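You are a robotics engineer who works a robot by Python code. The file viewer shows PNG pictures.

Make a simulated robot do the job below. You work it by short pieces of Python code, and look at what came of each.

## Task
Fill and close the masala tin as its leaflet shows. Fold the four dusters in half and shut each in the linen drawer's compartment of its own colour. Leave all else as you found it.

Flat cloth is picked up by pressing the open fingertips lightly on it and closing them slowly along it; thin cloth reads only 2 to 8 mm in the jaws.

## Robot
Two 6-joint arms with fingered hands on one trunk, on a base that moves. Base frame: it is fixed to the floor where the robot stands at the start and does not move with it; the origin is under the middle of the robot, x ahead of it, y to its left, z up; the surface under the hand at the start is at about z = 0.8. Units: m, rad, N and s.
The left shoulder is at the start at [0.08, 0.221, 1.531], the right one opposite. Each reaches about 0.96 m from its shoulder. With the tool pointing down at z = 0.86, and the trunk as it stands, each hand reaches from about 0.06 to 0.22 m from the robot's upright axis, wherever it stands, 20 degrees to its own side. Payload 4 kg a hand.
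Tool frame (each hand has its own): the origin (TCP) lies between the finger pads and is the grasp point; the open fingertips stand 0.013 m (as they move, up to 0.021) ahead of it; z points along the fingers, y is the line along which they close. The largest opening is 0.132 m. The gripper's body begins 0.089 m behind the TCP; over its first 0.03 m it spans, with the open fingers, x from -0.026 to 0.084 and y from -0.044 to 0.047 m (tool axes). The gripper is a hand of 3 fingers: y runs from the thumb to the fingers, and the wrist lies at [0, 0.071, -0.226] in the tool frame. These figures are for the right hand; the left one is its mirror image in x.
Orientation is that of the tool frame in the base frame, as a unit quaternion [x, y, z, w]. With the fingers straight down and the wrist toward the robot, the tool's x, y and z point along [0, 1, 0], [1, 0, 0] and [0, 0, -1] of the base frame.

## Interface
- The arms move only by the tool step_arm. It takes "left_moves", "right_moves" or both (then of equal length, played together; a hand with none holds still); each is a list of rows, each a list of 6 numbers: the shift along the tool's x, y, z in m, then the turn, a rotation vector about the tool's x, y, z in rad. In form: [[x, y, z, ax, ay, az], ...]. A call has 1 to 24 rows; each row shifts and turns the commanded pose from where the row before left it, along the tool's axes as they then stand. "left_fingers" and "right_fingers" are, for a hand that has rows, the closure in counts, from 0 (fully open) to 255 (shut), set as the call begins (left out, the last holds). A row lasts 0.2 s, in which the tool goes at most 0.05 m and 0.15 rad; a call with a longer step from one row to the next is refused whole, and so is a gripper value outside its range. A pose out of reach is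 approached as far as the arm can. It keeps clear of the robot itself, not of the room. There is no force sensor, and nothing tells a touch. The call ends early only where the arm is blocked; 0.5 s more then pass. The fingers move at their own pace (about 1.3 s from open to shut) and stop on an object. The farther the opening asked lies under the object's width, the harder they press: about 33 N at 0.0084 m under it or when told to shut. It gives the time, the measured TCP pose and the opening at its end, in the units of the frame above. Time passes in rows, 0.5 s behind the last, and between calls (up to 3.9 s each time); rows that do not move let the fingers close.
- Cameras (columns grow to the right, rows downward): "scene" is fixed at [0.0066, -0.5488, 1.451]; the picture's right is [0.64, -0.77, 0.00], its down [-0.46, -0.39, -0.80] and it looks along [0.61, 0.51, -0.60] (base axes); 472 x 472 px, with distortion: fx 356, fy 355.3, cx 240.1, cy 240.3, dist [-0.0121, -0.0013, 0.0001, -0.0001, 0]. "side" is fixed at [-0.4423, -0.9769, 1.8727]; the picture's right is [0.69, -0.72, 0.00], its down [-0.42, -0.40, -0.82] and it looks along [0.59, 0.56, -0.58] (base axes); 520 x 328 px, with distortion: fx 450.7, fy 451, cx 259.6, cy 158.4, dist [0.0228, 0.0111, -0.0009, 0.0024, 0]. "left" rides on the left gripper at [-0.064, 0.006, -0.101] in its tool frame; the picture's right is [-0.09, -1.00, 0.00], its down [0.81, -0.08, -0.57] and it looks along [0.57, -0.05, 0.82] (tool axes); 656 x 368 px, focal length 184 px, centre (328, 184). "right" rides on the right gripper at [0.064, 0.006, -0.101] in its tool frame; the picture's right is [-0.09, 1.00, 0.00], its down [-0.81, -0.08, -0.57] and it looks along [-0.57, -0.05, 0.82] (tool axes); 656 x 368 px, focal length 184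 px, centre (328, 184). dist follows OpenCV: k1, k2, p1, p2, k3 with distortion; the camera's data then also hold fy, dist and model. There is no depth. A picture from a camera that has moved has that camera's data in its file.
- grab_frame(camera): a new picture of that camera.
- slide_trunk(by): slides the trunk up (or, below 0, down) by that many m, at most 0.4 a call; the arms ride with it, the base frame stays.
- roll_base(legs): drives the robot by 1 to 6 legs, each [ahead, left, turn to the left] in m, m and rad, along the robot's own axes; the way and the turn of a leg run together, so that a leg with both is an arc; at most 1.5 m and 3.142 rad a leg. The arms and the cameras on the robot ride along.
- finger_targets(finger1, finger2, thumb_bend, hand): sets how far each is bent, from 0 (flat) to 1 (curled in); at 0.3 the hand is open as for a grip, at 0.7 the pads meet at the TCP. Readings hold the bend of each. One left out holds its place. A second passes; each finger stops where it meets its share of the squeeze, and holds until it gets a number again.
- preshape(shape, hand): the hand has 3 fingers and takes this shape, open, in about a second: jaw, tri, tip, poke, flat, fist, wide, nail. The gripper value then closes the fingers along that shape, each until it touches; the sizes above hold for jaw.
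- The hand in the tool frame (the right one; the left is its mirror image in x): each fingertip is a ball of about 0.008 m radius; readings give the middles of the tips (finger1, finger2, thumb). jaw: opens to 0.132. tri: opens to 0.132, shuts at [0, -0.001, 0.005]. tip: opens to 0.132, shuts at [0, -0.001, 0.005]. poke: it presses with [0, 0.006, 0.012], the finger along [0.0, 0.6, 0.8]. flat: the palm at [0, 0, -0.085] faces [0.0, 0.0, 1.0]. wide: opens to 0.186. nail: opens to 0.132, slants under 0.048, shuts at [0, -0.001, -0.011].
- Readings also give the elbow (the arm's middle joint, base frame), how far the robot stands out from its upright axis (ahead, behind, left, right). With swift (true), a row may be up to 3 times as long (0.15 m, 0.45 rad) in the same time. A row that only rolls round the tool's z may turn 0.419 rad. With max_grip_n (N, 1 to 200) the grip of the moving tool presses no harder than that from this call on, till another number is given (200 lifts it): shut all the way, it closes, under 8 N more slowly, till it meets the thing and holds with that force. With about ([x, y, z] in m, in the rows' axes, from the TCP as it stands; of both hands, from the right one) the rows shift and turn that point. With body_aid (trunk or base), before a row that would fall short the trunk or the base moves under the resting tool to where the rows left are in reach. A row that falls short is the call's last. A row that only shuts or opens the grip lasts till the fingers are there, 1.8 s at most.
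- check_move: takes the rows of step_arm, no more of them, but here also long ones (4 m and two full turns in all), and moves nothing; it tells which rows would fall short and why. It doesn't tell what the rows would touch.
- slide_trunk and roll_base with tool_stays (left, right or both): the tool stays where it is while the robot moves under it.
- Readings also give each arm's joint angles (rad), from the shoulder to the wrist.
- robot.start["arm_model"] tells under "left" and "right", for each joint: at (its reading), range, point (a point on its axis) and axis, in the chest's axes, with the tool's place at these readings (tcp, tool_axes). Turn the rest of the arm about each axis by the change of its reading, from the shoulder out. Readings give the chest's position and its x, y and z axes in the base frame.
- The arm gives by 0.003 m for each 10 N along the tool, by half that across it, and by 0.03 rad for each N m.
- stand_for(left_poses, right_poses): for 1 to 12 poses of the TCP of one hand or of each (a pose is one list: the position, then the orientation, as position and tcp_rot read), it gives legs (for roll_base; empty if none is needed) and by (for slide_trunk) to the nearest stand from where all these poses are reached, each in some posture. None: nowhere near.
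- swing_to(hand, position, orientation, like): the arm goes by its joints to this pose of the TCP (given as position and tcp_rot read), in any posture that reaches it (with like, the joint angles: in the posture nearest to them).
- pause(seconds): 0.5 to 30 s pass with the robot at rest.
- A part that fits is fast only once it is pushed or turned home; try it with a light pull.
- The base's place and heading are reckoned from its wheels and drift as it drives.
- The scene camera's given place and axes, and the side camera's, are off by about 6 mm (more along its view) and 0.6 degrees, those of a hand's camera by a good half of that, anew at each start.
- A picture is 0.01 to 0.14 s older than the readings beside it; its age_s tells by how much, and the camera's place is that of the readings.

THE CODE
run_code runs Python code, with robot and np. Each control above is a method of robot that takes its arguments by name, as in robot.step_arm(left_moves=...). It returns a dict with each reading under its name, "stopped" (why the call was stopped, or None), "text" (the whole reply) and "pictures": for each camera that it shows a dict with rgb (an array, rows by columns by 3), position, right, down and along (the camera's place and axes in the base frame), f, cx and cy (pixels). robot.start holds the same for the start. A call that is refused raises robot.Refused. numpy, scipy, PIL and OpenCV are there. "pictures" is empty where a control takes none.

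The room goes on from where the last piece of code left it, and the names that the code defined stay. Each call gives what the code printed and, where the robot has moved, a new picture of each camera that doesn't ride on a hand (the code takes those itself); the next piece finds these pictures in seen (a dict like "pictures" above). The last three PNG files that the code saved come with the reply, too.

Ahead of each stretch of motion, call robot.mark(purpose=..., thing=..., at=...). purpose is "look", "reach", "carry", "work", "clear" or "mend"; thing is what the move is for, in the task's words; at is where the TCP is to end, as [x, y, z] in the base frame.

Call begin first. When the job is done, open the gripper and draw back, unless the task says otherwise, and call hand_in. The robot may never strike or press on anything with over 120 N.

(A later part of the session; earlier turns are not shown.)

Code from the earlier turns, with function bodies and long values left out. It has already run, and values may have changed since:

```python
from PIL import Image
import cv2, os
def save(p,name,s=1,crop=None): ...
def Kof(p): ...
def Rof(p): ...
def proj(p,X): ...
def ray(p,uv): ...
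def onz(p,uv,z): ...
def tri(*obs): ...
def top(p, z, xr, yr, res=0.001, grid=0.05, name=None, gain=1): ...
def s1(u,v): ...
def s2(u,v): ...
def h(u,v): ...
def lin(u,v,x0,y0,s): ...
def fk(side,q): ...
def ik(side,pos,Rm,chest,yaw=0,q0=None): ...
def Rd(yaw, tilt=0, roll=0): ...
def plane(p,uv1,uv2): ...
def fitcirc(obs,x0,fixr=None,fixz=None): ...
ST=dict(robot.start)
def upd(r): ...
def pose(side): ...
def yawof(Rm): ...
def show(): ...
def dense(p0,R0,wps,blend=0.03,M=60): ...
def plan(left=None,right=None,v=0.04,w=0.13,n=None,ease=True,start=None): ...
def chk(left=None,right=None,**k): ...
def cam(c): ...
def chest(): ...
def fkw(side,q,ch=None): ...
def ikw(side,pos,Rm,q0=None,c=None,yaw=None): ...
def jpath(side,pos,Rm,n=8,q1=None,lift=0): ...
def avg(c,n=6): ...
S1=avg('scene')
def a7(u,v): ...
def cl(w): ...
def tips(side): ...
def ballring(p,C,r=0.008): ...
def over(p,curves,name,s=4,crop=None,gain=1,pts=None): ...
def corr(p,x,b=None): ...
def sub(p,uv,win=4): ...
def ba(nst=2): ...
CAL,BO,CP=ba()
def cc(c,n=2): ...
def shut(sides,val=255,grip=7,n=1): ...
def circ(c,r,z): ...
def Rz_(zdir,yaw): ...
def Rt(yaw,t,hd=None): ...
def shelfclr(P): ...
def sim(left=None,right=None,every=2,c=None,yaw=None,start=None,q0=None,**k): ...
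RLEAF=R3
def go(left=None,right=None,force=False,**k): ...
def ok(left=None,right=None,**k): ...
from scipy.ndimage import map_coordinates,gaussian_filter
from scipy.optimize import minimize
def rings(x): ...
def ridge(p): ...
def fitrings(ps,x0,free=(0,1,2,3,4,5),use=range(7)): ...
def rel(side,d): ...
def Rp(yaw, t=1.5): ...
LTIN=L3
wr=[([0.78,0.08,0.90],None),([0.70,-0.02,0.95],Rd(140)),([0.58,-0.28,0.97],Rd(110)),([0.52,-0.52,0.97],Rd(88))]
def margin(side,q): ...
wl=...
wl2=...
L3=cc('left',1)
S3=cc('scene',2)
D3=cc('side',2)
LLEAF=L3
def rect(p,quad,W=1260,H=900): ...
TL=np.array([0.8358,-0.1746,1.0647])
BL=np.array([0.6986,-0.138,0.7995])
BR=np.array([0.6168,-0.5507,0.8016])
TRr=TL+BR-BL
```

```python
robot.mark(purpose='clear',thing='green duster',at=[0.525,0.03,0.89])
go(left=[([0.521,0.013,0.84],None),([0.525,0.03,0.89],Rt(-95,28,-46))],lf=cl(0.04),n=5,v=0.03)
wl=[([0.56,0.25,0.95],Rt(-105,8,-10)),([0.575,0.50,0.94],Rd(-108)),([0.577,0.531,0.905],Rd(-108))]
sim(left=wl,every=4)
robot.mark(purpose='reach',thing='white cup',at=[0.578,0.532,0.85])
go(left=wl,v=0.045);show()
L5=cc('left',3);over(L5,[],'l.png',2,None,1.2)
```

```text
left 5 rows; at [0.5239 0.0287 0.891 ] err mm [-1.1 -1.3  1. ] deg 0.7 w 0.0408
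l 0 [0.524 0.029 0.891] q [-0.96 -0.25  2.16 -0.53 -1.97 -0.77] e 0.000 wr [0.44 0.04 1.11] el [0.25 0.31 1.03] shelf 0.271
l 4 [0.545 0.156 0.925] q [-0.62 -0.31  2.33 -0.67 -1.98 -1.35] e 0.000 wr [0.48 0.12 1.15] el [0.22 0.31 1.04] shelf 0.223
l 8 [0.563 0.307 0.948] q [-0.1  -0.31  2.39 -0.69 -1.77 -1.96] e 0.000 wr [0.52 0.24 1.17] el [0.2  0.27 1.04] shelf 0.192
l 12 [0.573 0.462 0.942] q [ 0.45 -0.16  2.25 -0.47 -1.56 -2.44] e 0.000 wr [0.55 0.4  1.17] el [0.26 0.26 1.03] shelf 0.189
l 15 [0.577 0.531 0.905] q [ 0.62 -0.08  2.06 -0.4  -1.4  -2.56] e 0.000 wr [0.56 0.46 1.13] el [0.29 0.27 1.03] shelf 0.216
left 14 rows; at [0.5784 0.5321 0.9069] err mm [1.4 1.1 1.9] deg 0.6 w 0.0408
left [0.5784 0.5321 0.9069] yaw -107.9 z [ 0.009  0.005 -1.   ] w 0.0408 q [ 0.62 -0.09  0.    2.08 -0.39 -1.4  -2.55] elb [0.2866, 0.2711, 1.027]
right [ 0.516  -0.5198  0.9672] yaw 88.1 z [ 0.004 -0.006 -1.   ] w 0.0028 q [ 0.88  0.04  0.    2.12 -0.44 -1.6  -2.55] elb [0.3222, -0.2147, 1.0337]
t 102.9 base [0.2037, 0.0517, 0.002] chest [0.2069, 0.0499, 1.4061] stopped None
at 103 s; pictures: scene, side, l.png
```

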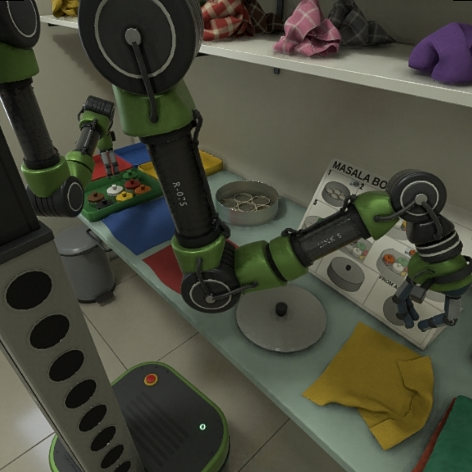

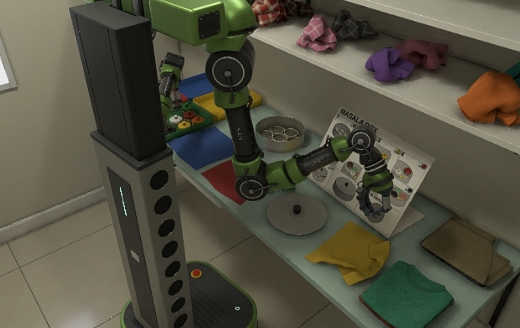

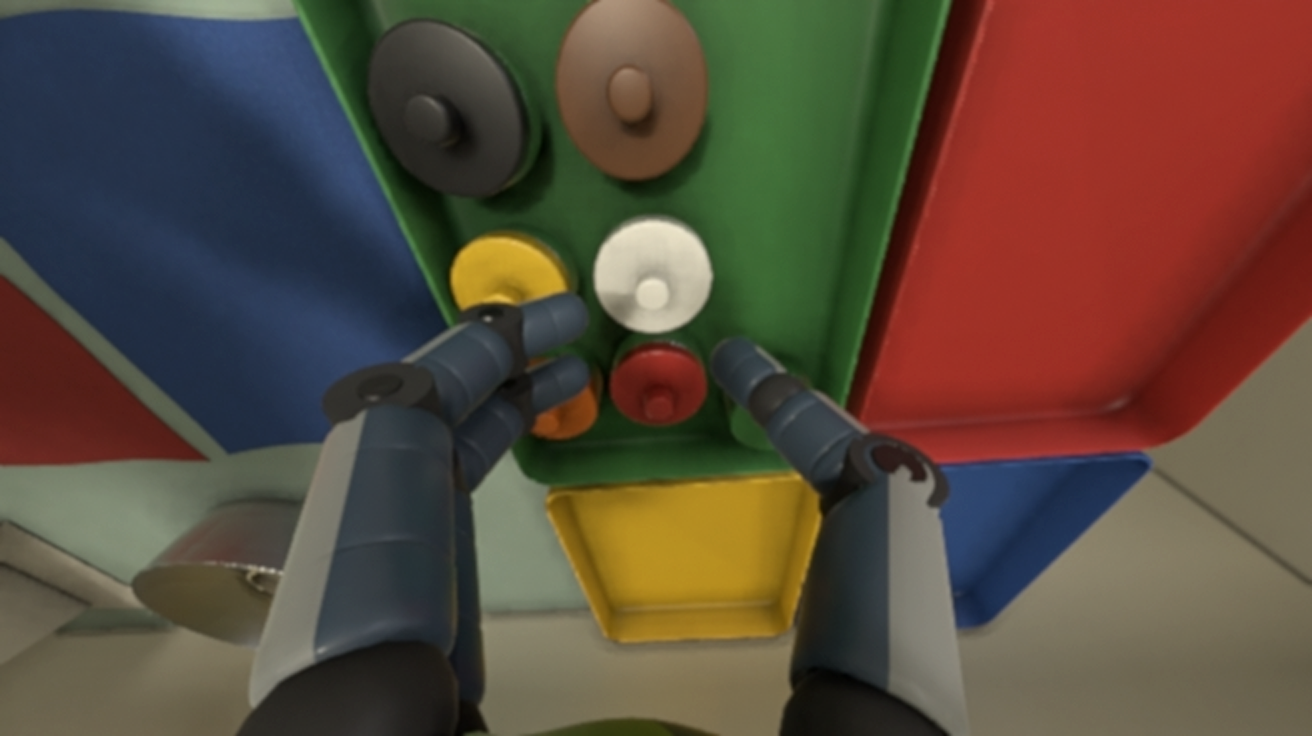

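```python
def gradm(p,s=0.7):
    g=np.log(p['rgb'].astype(float)+15);gx=np.stack([gaussian_filter(g[...,c],s,order=(0,1)) for c in range(3)],-1);gy=np.stack([gaussian_filter(g[...,c],s,order=(1,0)) for c in range(3)],-1)
    return gx,gy
def edgescore(p,G,X,cap=0.25):
    uv=proj(p,X);t=np.gradient(uv,axis=0);n=np.c_[t[:,1],-t[:,0]];n/=np.linalg.norm(n,axis=1,keepdims=True)+1e-9
    v=np.stack([map_coordinates(G[0][...,c],uv.T[::-1],order=1)*n[:,0]+map_coordinates(G[1][...,c],uv.T[::-1],order=1)*n[:,1] for c in range(3)],1)
    return np.sqrt(np.linalg.norm(v,axis=1)).mean()
def fitc(ps,x0,free=(0,1,2,3),tries=6,sp=1.2):
    G=[gradm(p) for p in ps];x0=np.array(x0,float);free=list(free)
    def f(d):
        x=x0.copy();x[free]+=d*1e-3;return -sum(edgescore(p,g,circ(x[:2],x[3],x[2])) for p,g in zip(ps,G))
    rs=[]
    for i in range(tries):
        d0=np.random.default_rng(i).normal(size=len(free))*(sp if i else 0)
        rs.append(minimize(f,d0,method='Nelder-Mead',options=dict(initial_simplex=np.vstack([d0,d0+np.eye(len(free))*0.8]),xatol=0.03,fatol=1e-4)))
    b=min(rs,key=lambda r:r.fun);x=x0.copy();x[free]+=b.x*1e-3;return x
KN={'white':[(CP['L0'],h(325,86)),(CP['L1'],h(676,279)),(L5,h(652,294))],
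'brown':[(CP['L0'],h(511,131)),(CP['L1'],h(687,142)),(L5,h(629,96))],
'black':[(CP['L1'],h(545,133)),(L5,h(428,119))],
'yellow':[(CP['L1'],h(560,275)),(CP['R1'],h(1218,413))],
'red':[(CP['L0'],h(120,28)),(CP['L1'],h(663,372)),(L5,h(658,408)),(CP['R1'],h(1120,489))],
'orange':[(CP['L1'],h(570,373)),(CP['R1'],h(1100,461))],
'green':[(CP['L0'],h(145,208)),(CP['L1'],h(757,408)),(CP['S'],s1(501,260))]}
CUP={}
for k,o in KN.items():
    X,res=tri(*[(p,np.array(uv)) for p,uv in o]);CUP[k]=X;print(k,X,[r.tolist() for r in res])
CAP={}
for k in ('white','brown','black','red','yellow','orange','green'):
    ps={'white':['L0','L1',5],'brown':['L0','L1',5],'black':['L1',5,'R1'],'red':['L0','L1',5],'yellow':['L1',5,'R1'],'orange':['L1','R1',5],'green':['L0','L1']}[k]
    ps=[L5 if n==5 else CP[n] for n in ps]
    CAP[k]=fitc(ps,[CUP[k][0],CUP[k][1],0.834,0.029]);print(k,CAP[k])
cs=[circ(c[:2],c[3],c[2]) for c in CAP.values()]+[circ(c[:2],0.007,c[2]) for c in CUP.values()]
over(CP['L1'],cs,'a.png',5,(220,10,420,230),1.4);over(L5,cs,'b.png',5,(170,0,420,230),1.2);over(CP['L0'],cs,'c.png',4,(0,0,340,160),1.3)
```

```text
white [0.576  0.5318 0.8545] [[-0.7, -0.3], [-0.3, 0.2], [0.5, -0.8]]
brown [0.5068 0.54   0.8504] [[-0.4, -0.4], [-0.7, 0.2], [1.2, -1.2]]
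black [0.4982 0.4719 0.8546] [[-0.1, 0.6], [-0.1, -1.0]]
yellow [0.5693 0.4617 0.85  ] [[-0.4, -0.7], [-0.5, 0.5]]
red [0.6475 0.5199 0.8495] [[0.3, -2.5], [-0.1, 0.0], [1.4, 0.3], [0.2, 0.2]]
orange [0.6459 0.453  0.8499] [[0.6, 1.3], [0.5, -1.1]]
green [0.6893 0.5907 0.8453] [[1.2, 1.1], [-0.7, -0.6], [0.2, -0.3]]
white [0.5758 0.5319 0.8405 0.0279]
brown [0.5065 0.5401 0.8367 0.0278]
black [0.4986 0.47   0.837  0.0275]
red [0.6415 0.5201 0.8409 0.0283]
yellow [0.5702 0.4614 0.8359 0.0287]
orange [0.6431 0.4529 0.835  0.0294]
green [0.6778 0.5863 0.8416 0.0279]
at 103 s; pictures: a.png, b.png, c.png
```

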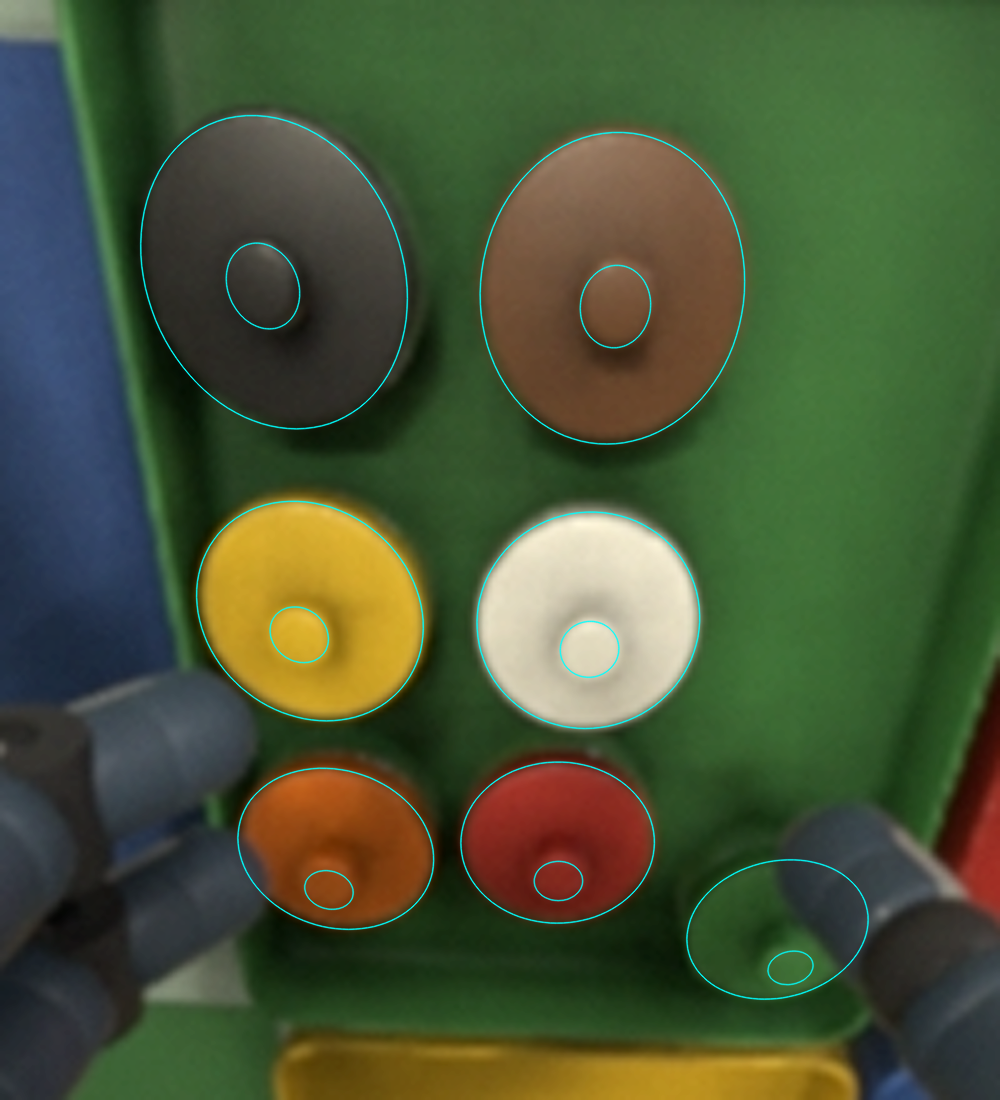

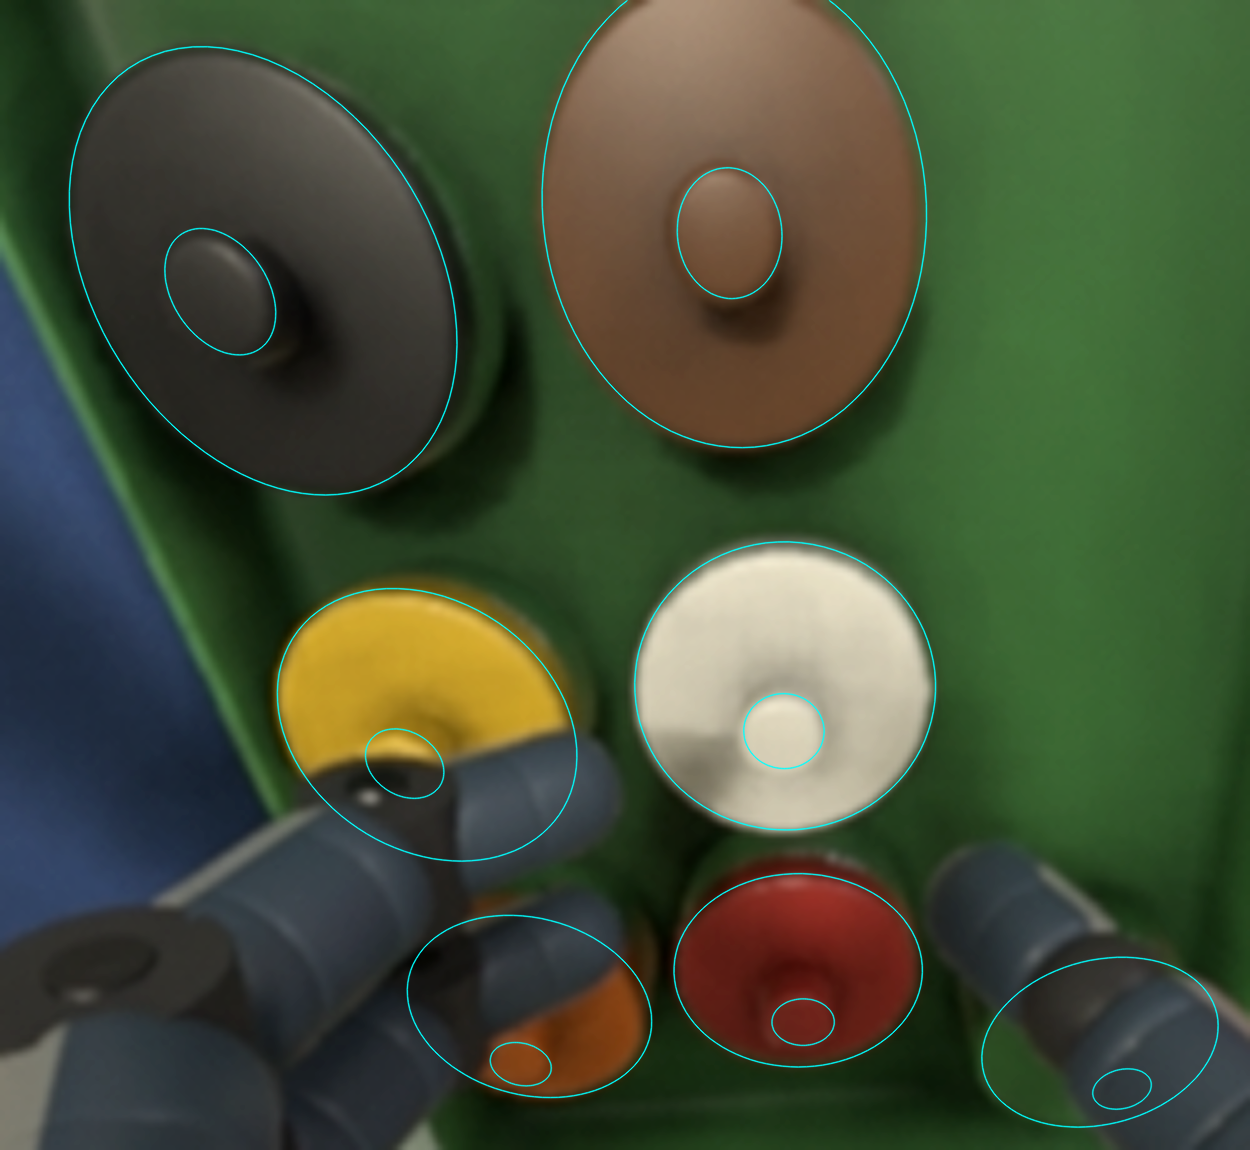

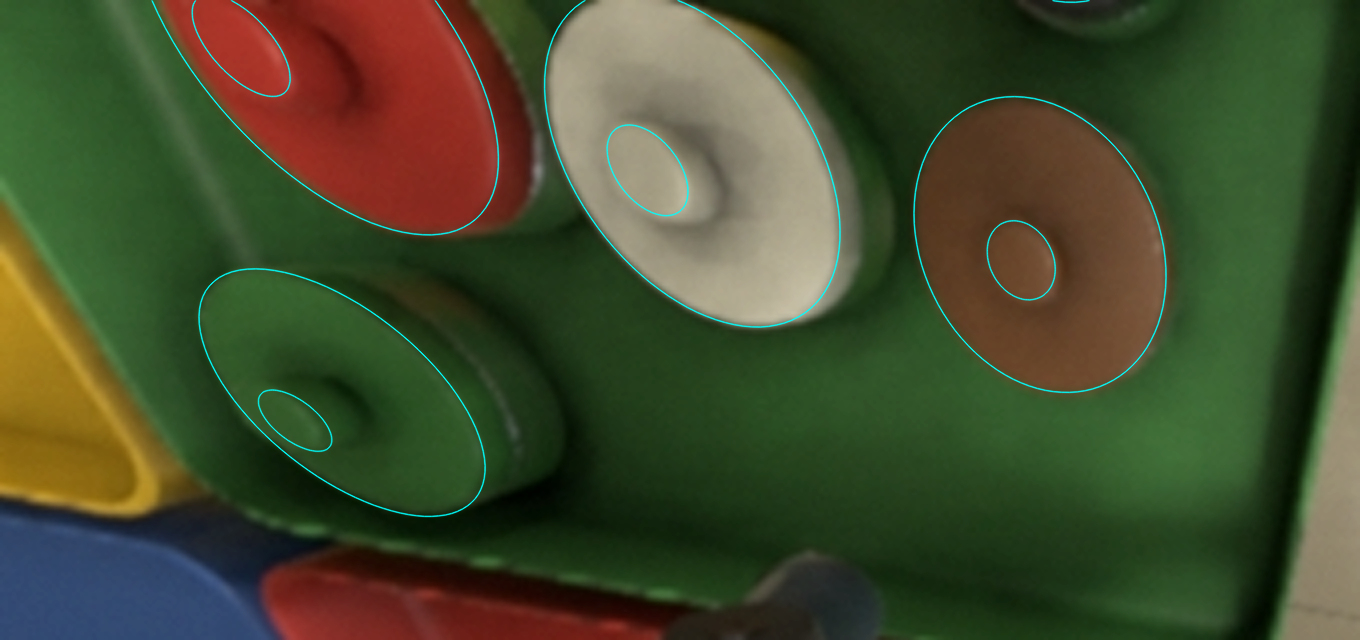

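```python
def knobpose(xy,yaw,z=0.8515):
    Rm=Rd(yaw);return np.r_[xy[:2],z]-0.0028*Rm[:,1],Rm
def knobtool(side,r=0.0075):
    T=np.array(ST[side+'_fingertips']);A=2*(T[1:,:2]-T[0,:2]);b=(T[1:,:2]**2).sum(1)-(T[0,:2]**2).sum();c=np.linalg.solve(A,b);return c,np.linalg.norm(T[0,:2]-c)
robot.mark(purpose='reach',thing='white cup',at=[0.577,0.534,0.8515])
go(left=[knobpose([0.5762,0.5319],-108)],n=4)
L6=cc('left',2);over(L6,[circ([0.5762,0.5319],0.0285,0.837),circ([0.5762,0.5319],0.007,0.852)],'a.png',6,(240,90,420,250),1.1)
shut(['left'],255,15);print(knobtool('left'))
L7=cc('left',2);over(L7,[circ([0.5762,0.5319],0.0285,0.837),circ([0.5762,0.5319],0.007,0.852)],'b.png',6,(240,90,420,250),1.1)
print(fitc([CP['L0'],CP['L1'],L5,L6],[0.5762,0.5319,0.837,0.0285]))
```

```text
left 4 rows; at [0.5747 0.5335 0.8511] err mm [-2.4 -1.1 -0.4] deg 0.2 w 0.0408
left t 105.9 w 0.0063 [0.5748 0.5334 0.8509] [[-0.0119, 0.006, 0.0051], [0.0121, 0.0128, 0.0052], [0.0003, -0.0136, 0.0036]]
(array([0.0024, 0.0013]), np.float64(0.01504734542468524))
[0.5772 0.532  0.8376 0.0284]
at 106 s; pictures: scene, side, a.png, b.png
```

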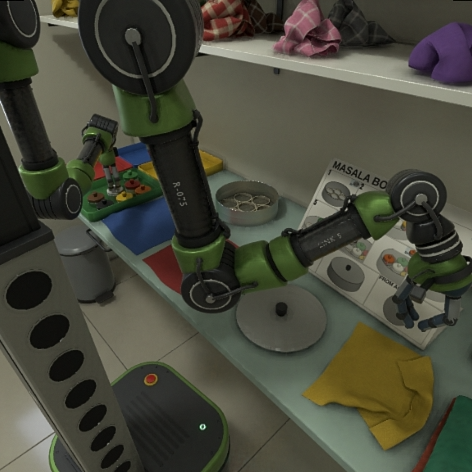

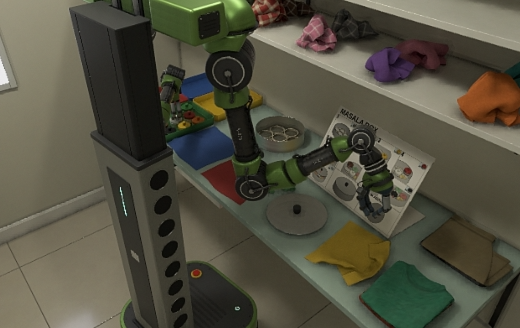

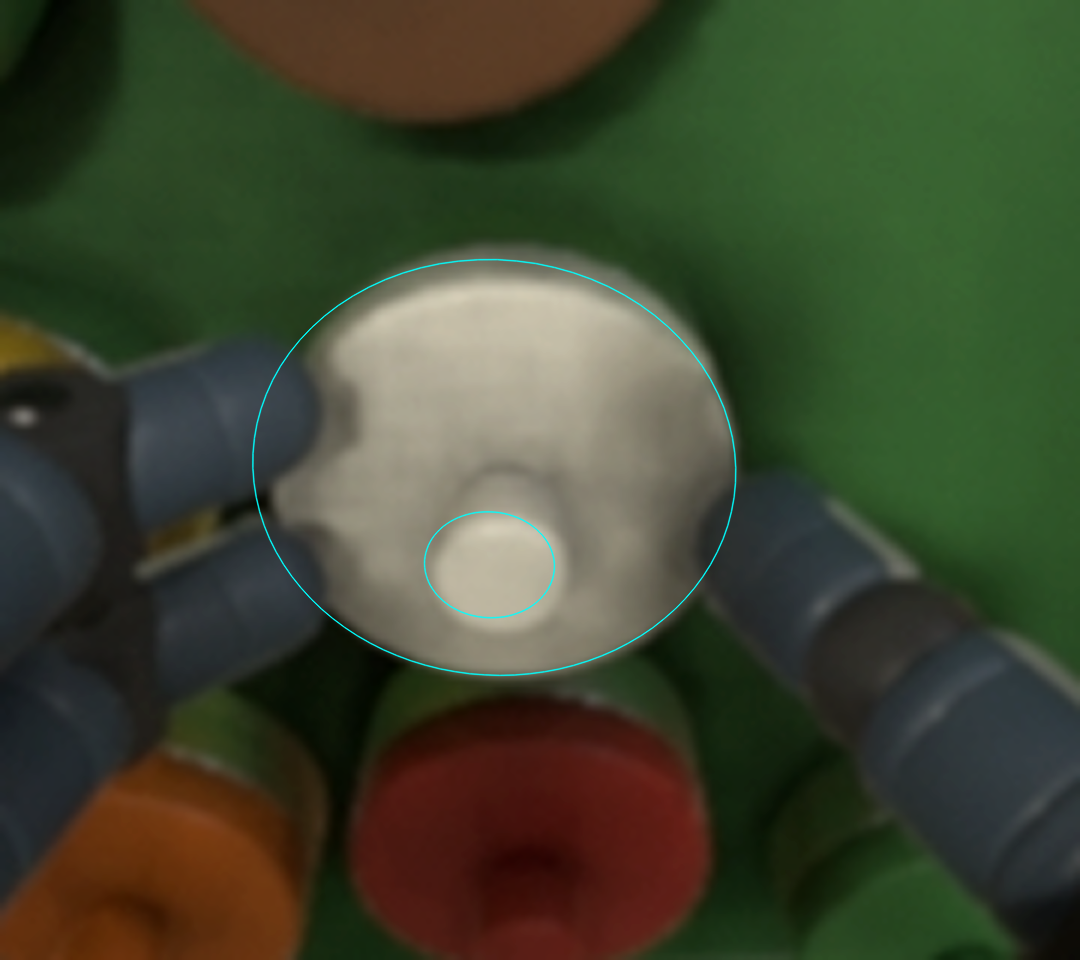

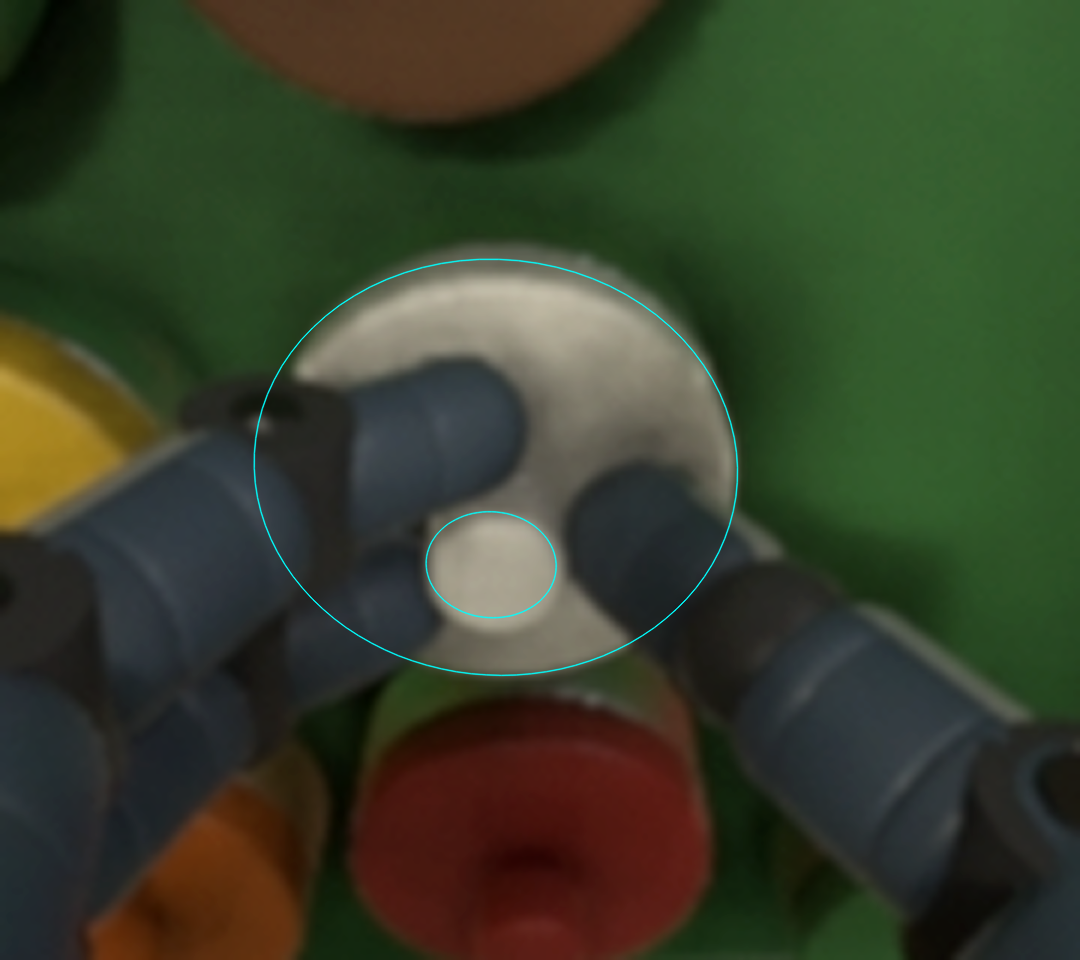

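```python
def toolplane(p,side,uv,ax,val):
    P_,Rm=pose(side);o=Rm.T@(p['position']-P_);d=Rm.T@ray(p,uv)[0];return o+d*(val-o[ax])/d[ax]
print('distal joint',toolplane(L7,'left',lin(265,410,240,90,6),0,-0.021),'mid joint',toolplane(L7,'left',h(455,378),0,-0.023))
print('thumb mid',toolplane(L7,'left',lin(1075,790,240,90,6),0,-0.012))
RG,fv=fitrings([LTIN],[0.819,0.118,np.radians(-8),0.065,0.031,0.8145],free=(0,1,2,3,4));print(RG,np.degrees(RG[2]),fv)
p0=pose('left')[0];GRZ=p0[2]
robot.mark(purpose='carry',thing='white cup',at=[RG[0],RG[1],0.851])
go(left=[(p0+[0,0,0.03],None),(p0+[0.01,-0.015,0.075],None),([0.70,0.30,0.945],Rd(-112)),([RG[0]-0.01,RG[1]+0.015,0.93],Rd(-112)),([RG[0],RG[1]+0.002,0.89],Rd(-112))],v=0.04);show();print(ST['left_fingertips'],knobtool('left'))
L8=cc('left',3);over(L8,[circ(c,RG[4],RG[5]) for c in rings(RG)],'a.png',4,(170,20,490,280),1.3)
```

```text
distal joint [-0.021   0.0218 -0.0126] mid joint [-0.023   0.0362 -0.0437]
thumb mid [-0.012  -0.0415 -0.0425]
[ 0.8167  0.1178 -0.1742  0.0657  0.0311  0.8145] -9.979017599369142 -4.584683636434722
left 16 rows; at [0.8183 0.1192 0.8898] err mm [ 1.6 -0.6 -0.2] deg 0.5 w 0.0047
left [0.8183 0.1192 0.8898] yaw -111.8 z [-0.007 -0.003 -1.   ] w 0.0047 q [-0.41  0.48  0.    1.28 -0.7  -1.73 -1.68] elb [0.4738, 0.1892, 1.0893]
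right [ 0.5168 -0.5196  0.966 ] yaw 88.1 z [ 0.004 -0.006 -1.   ] w 0.0028 q [ 0.88  0.04  0.    2.12 -0.44 -1.6  -2.55] elb [0.3217, -0.2138, 1.0344]
t 110.4 base [0.2037, 0.0517, 0.002] chest [0.2081, 0.0476, 1.4057] stopped None
[[-0.0124, -0.0023, 0.0002], [0.0117, 0.0129, 0.0058], [0.0005, -0.0112, 0.0035]] (array([0.0009, 0.0032]), np.float64(0.014452127458331179))
at 110 s; pictures: scene, side, a.png
```

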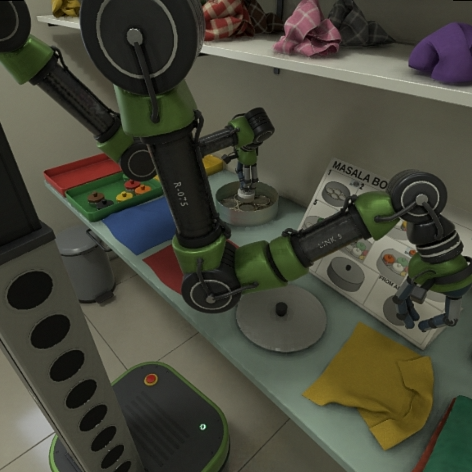

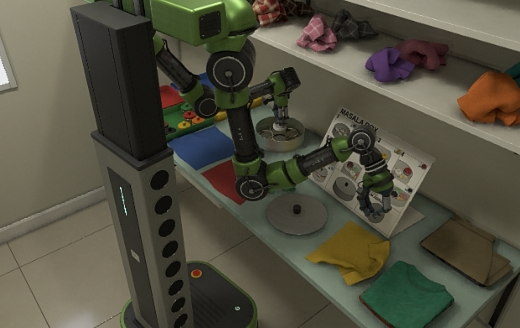

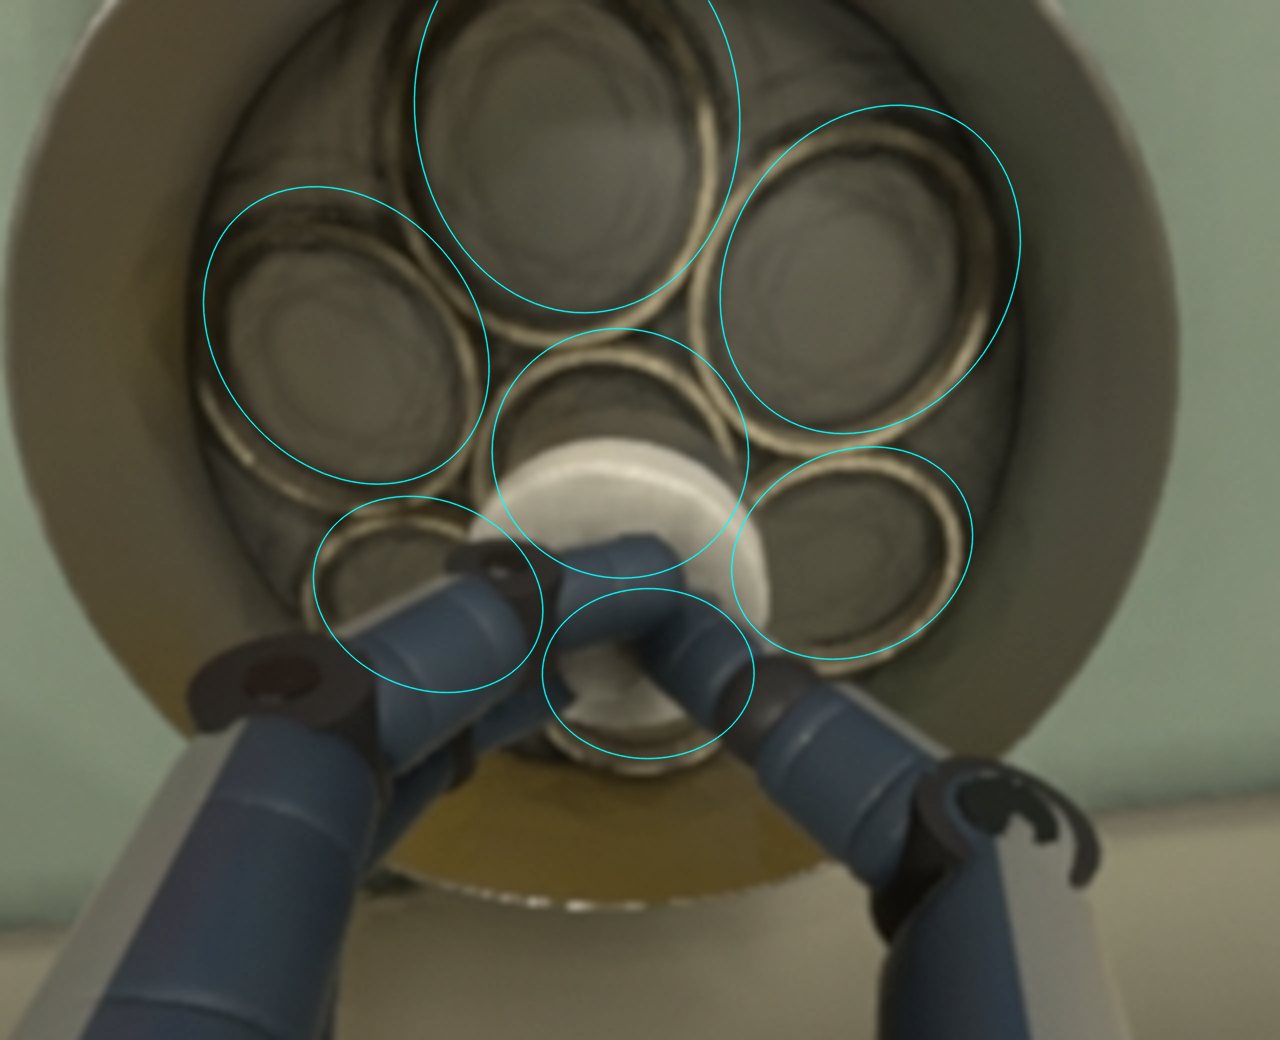

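```python
RG,fv=fitrings([L8],[0.821,0.113,np.radians(-10),0.065,0.031,0.8145],free=(0,1,2,3,4),use=[0,3,4,5,2]);print(RG,np.degrees(RG[2]),fv)
P_,Rm=pose('left')
def tcirc(side,c,r,z):
    P_,Rm=pose(side);return P_+circ(c,r,z)@Rm.T
cs=[tcirc('left',[0.0024,0.0013],0.0284,0.013),tcirc('left',[0.0024,0.0013],0.0284,0.047),tcirc('left',[0.0024,0.0013],0.007,-0.002)]
over(L8,cs,'a.png',8,(260,80,400,230),1.6)
S8=cc('scene',6);D8=cc('side',6)
a=over(S8,cs,None,14,(222,155,272,215),1.6);b=over(D8,cs,None,14,(255,95,305,155),1.6)
a2=over(S8,[],None,14,(222,155,272,215),1.6);b2=over(D8,[],None,14,(255,95,305,155),1.6)
Image.fromarray(np.hstack([a,b])).save('b.png');Image.fromarray(np.hstack([a2,b2])).save('c.png')
```

```text
[ 0.8207  0.1127 -0.1459  0.0655  0.0308  0.8145] -8.358103471729121 -8.8929125167329
at 110 s; pictures: a.png, b.png, c.png
```

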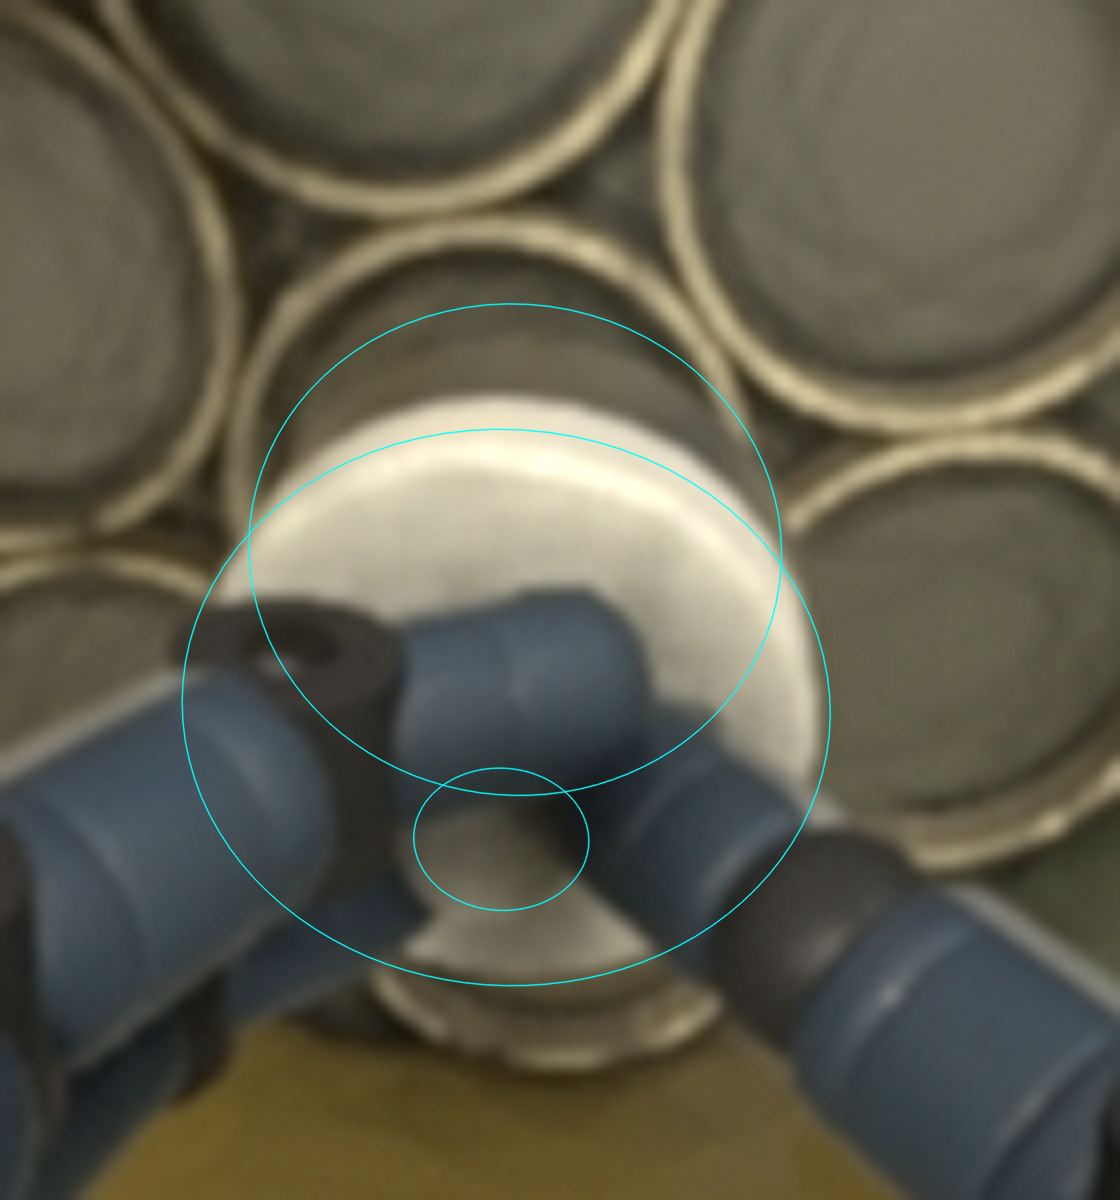

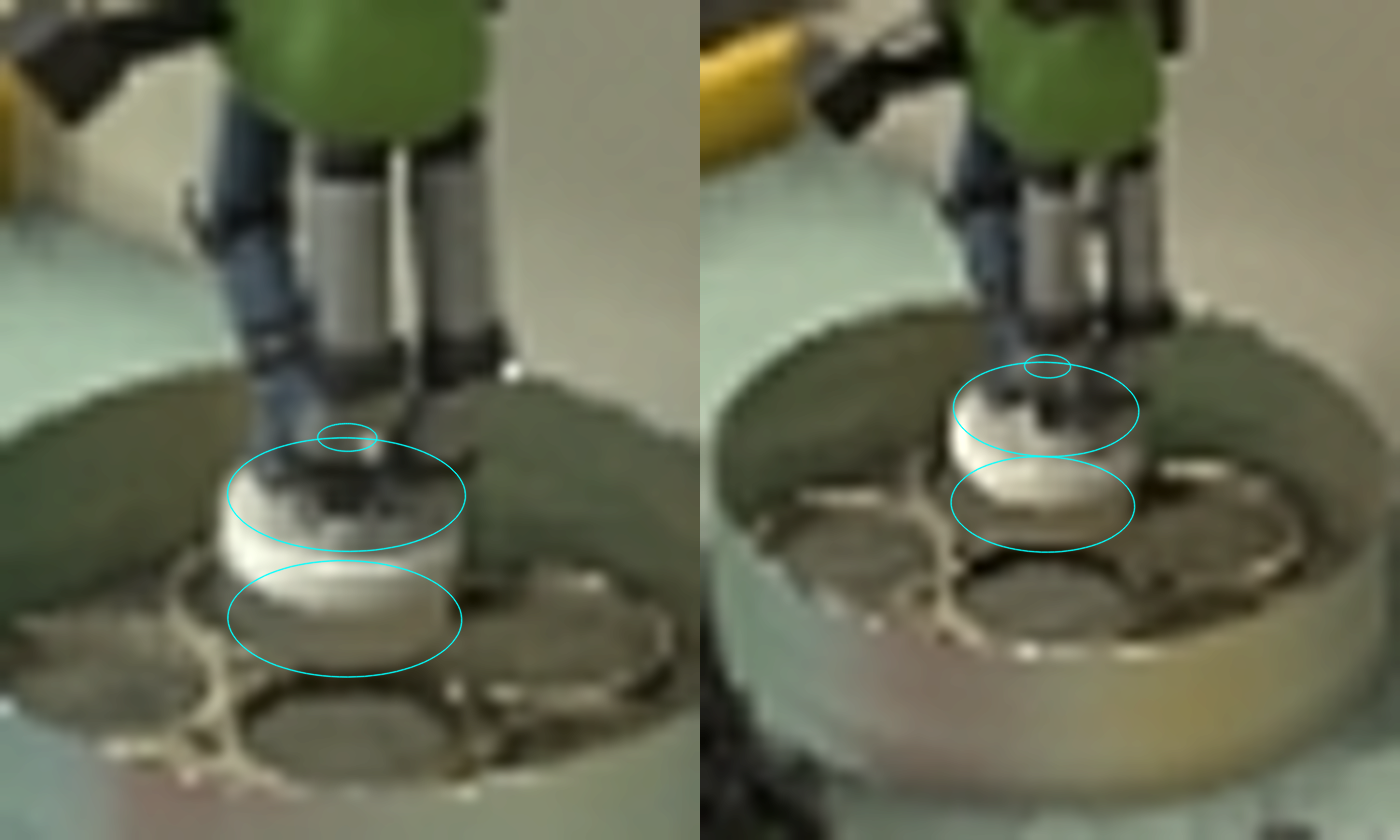

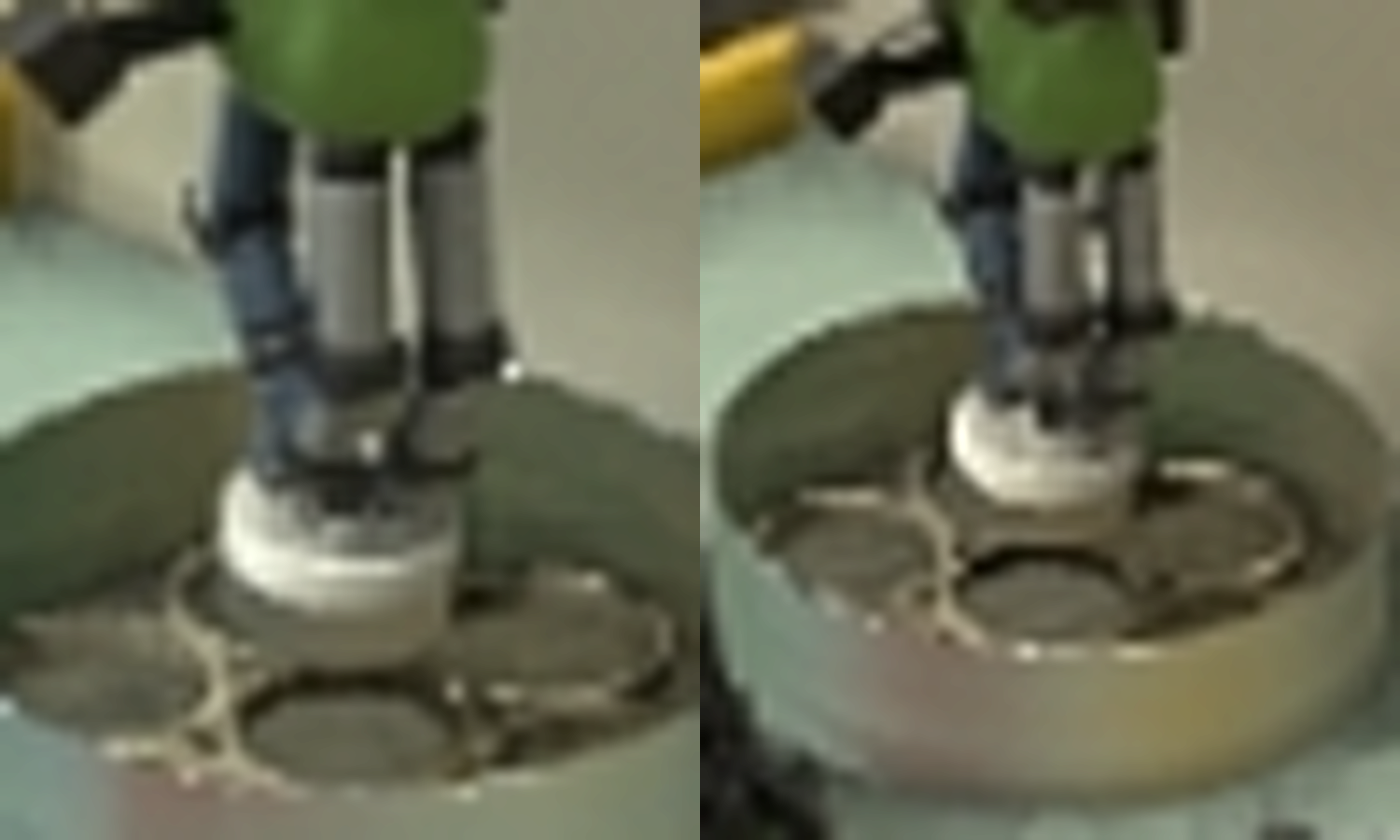

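```python
CT=np.array([0.002,0.001,0])
def cuppose(xy,z,yaw,ct=None):
    Rm=Rd(yaw);return np.r_[xy[:2],z]-Rm@(CT if ct is None else ct),Rm
go(left=[cuppose(RG[:2],0.868,-112)],n=3)
L9=cc('left',3);RG2,fv=fitrings([L9],RG,free=(0,1,2),use=[0,3,4,5,2]);print(RG2,np.degrees(RG2[2]),fv)
P_,Rm=pose('left');print('cup',P_+Rm@CT,ST['left_fingertips'])
over(L9,[tcirc('left',CT,0.0275,0.047),circ(RG2[:2],0.0298,0.8145)],'a.png',8,(260,80,400,230),1.6)
over(L9,[],'b.png',8,(260,80,400,230),1.9)
```

```text
left 3 rows; at [0.8183 0.1155 0.8698] err mm [-0.9  1.1  1.8] deg 0.6 w 0.0047
[ 0.8192  0.1132 -0.1498  0.0655  0.0308  0.8145] -8.585639437098942 -8.230774796932254
cup [0.8198 0.1138 0.8698] [[-0.0124, -0.0023, 0.0002], [0.0117, 0.0129, 0.0058], [0.0005, -0.0112, 0.0035]]
at 111 s; pictures: scene, side, a.png, b.png
```

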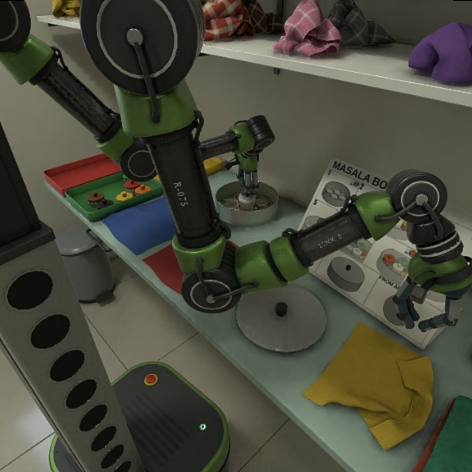

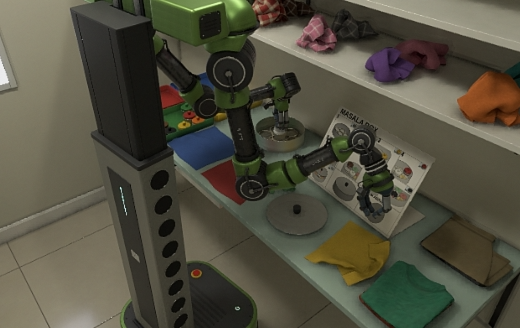

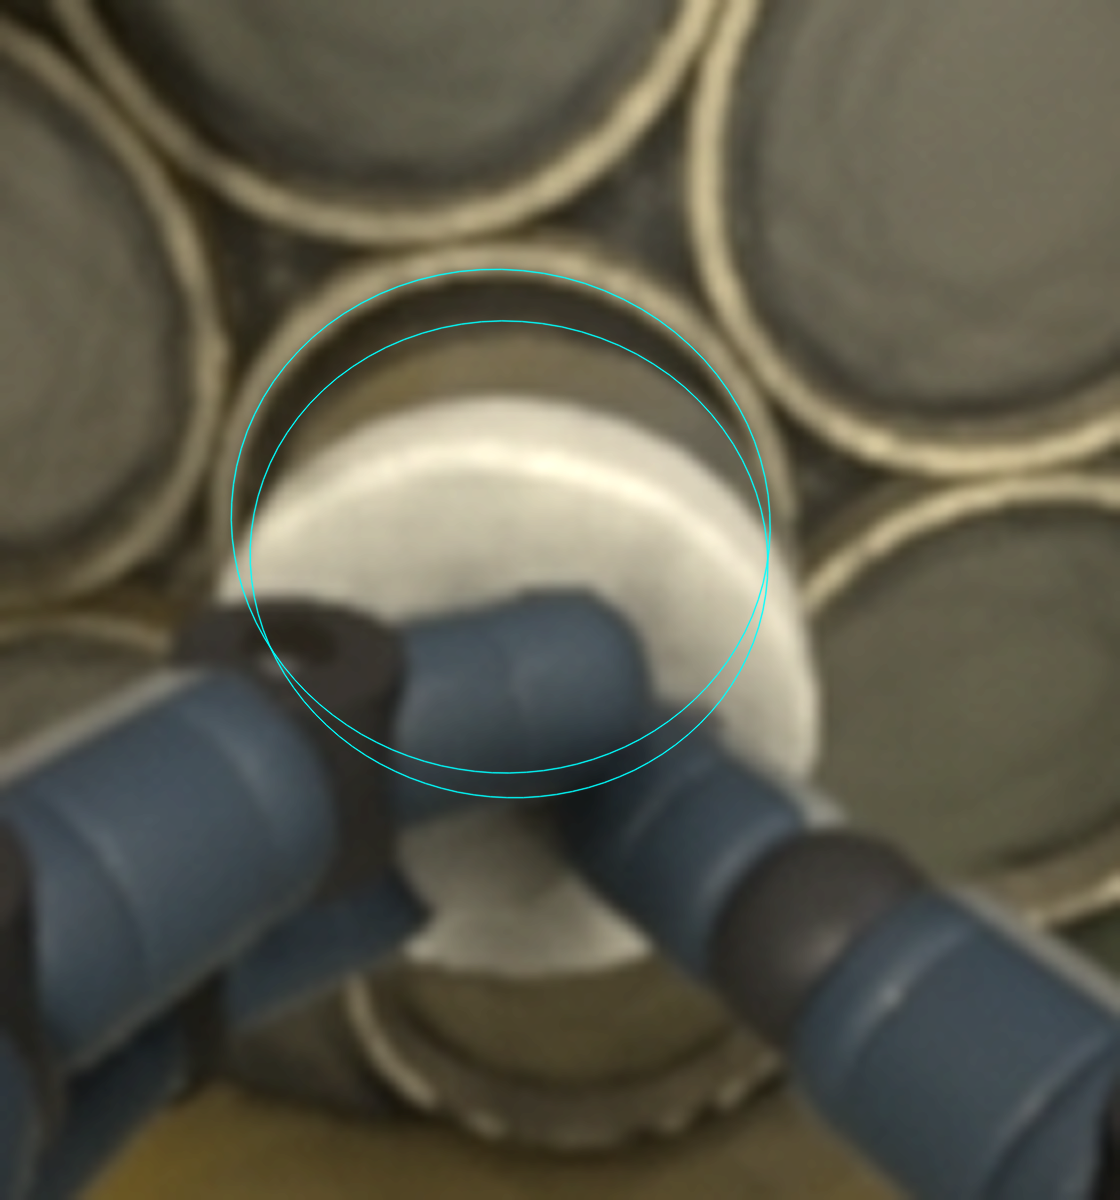

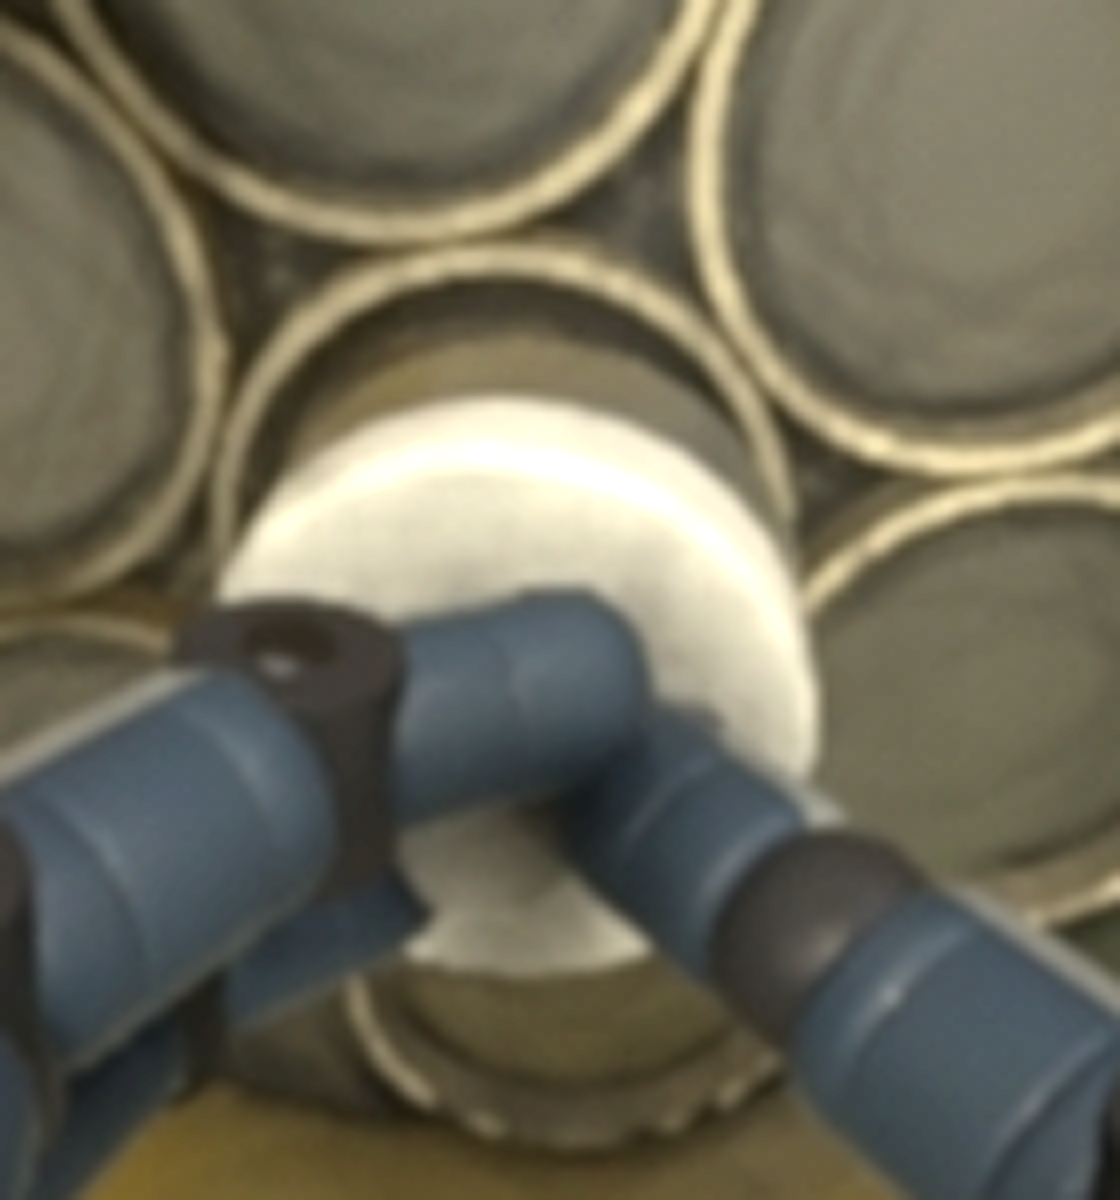

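```python
p0=pose('left')[0]
go(left=[(np.r_[p0[:2]+[-0.0006,-0.0012],0.849],None)],n=4);print(ST['left_fingertips'],ST['chest position'])
L10=cc('left',3);print(fitrings([L10],RG2,free=(0,1,2),use=[0,3,4,5,2]))
over(L10,[tcirc('left',CT,0.0275,0.047),circ(RG2[:2],0.0298,0.8145)],'a.png',8,(260,80,400,230),1.6)
```

```text
left 4 rows; at [0.816  0.1144 0.8509] err mm [-1.7  0.1  1.9] deg 0.1 w 0.0053
[[-0.0124, -0.0023, 0.0002], [0.0115, 0.0126, 0.0047], [0.0006, -0.0122, 0.0038]] [0.2065, 0.0478, 1.4072]
(array([ 0.8199,  0.1145, -0.1495,  0.0655,  0.0308,  0.8145]), np.float64(-8.852318006700028))
at 113 s; pictures: scene, side, a.png
```

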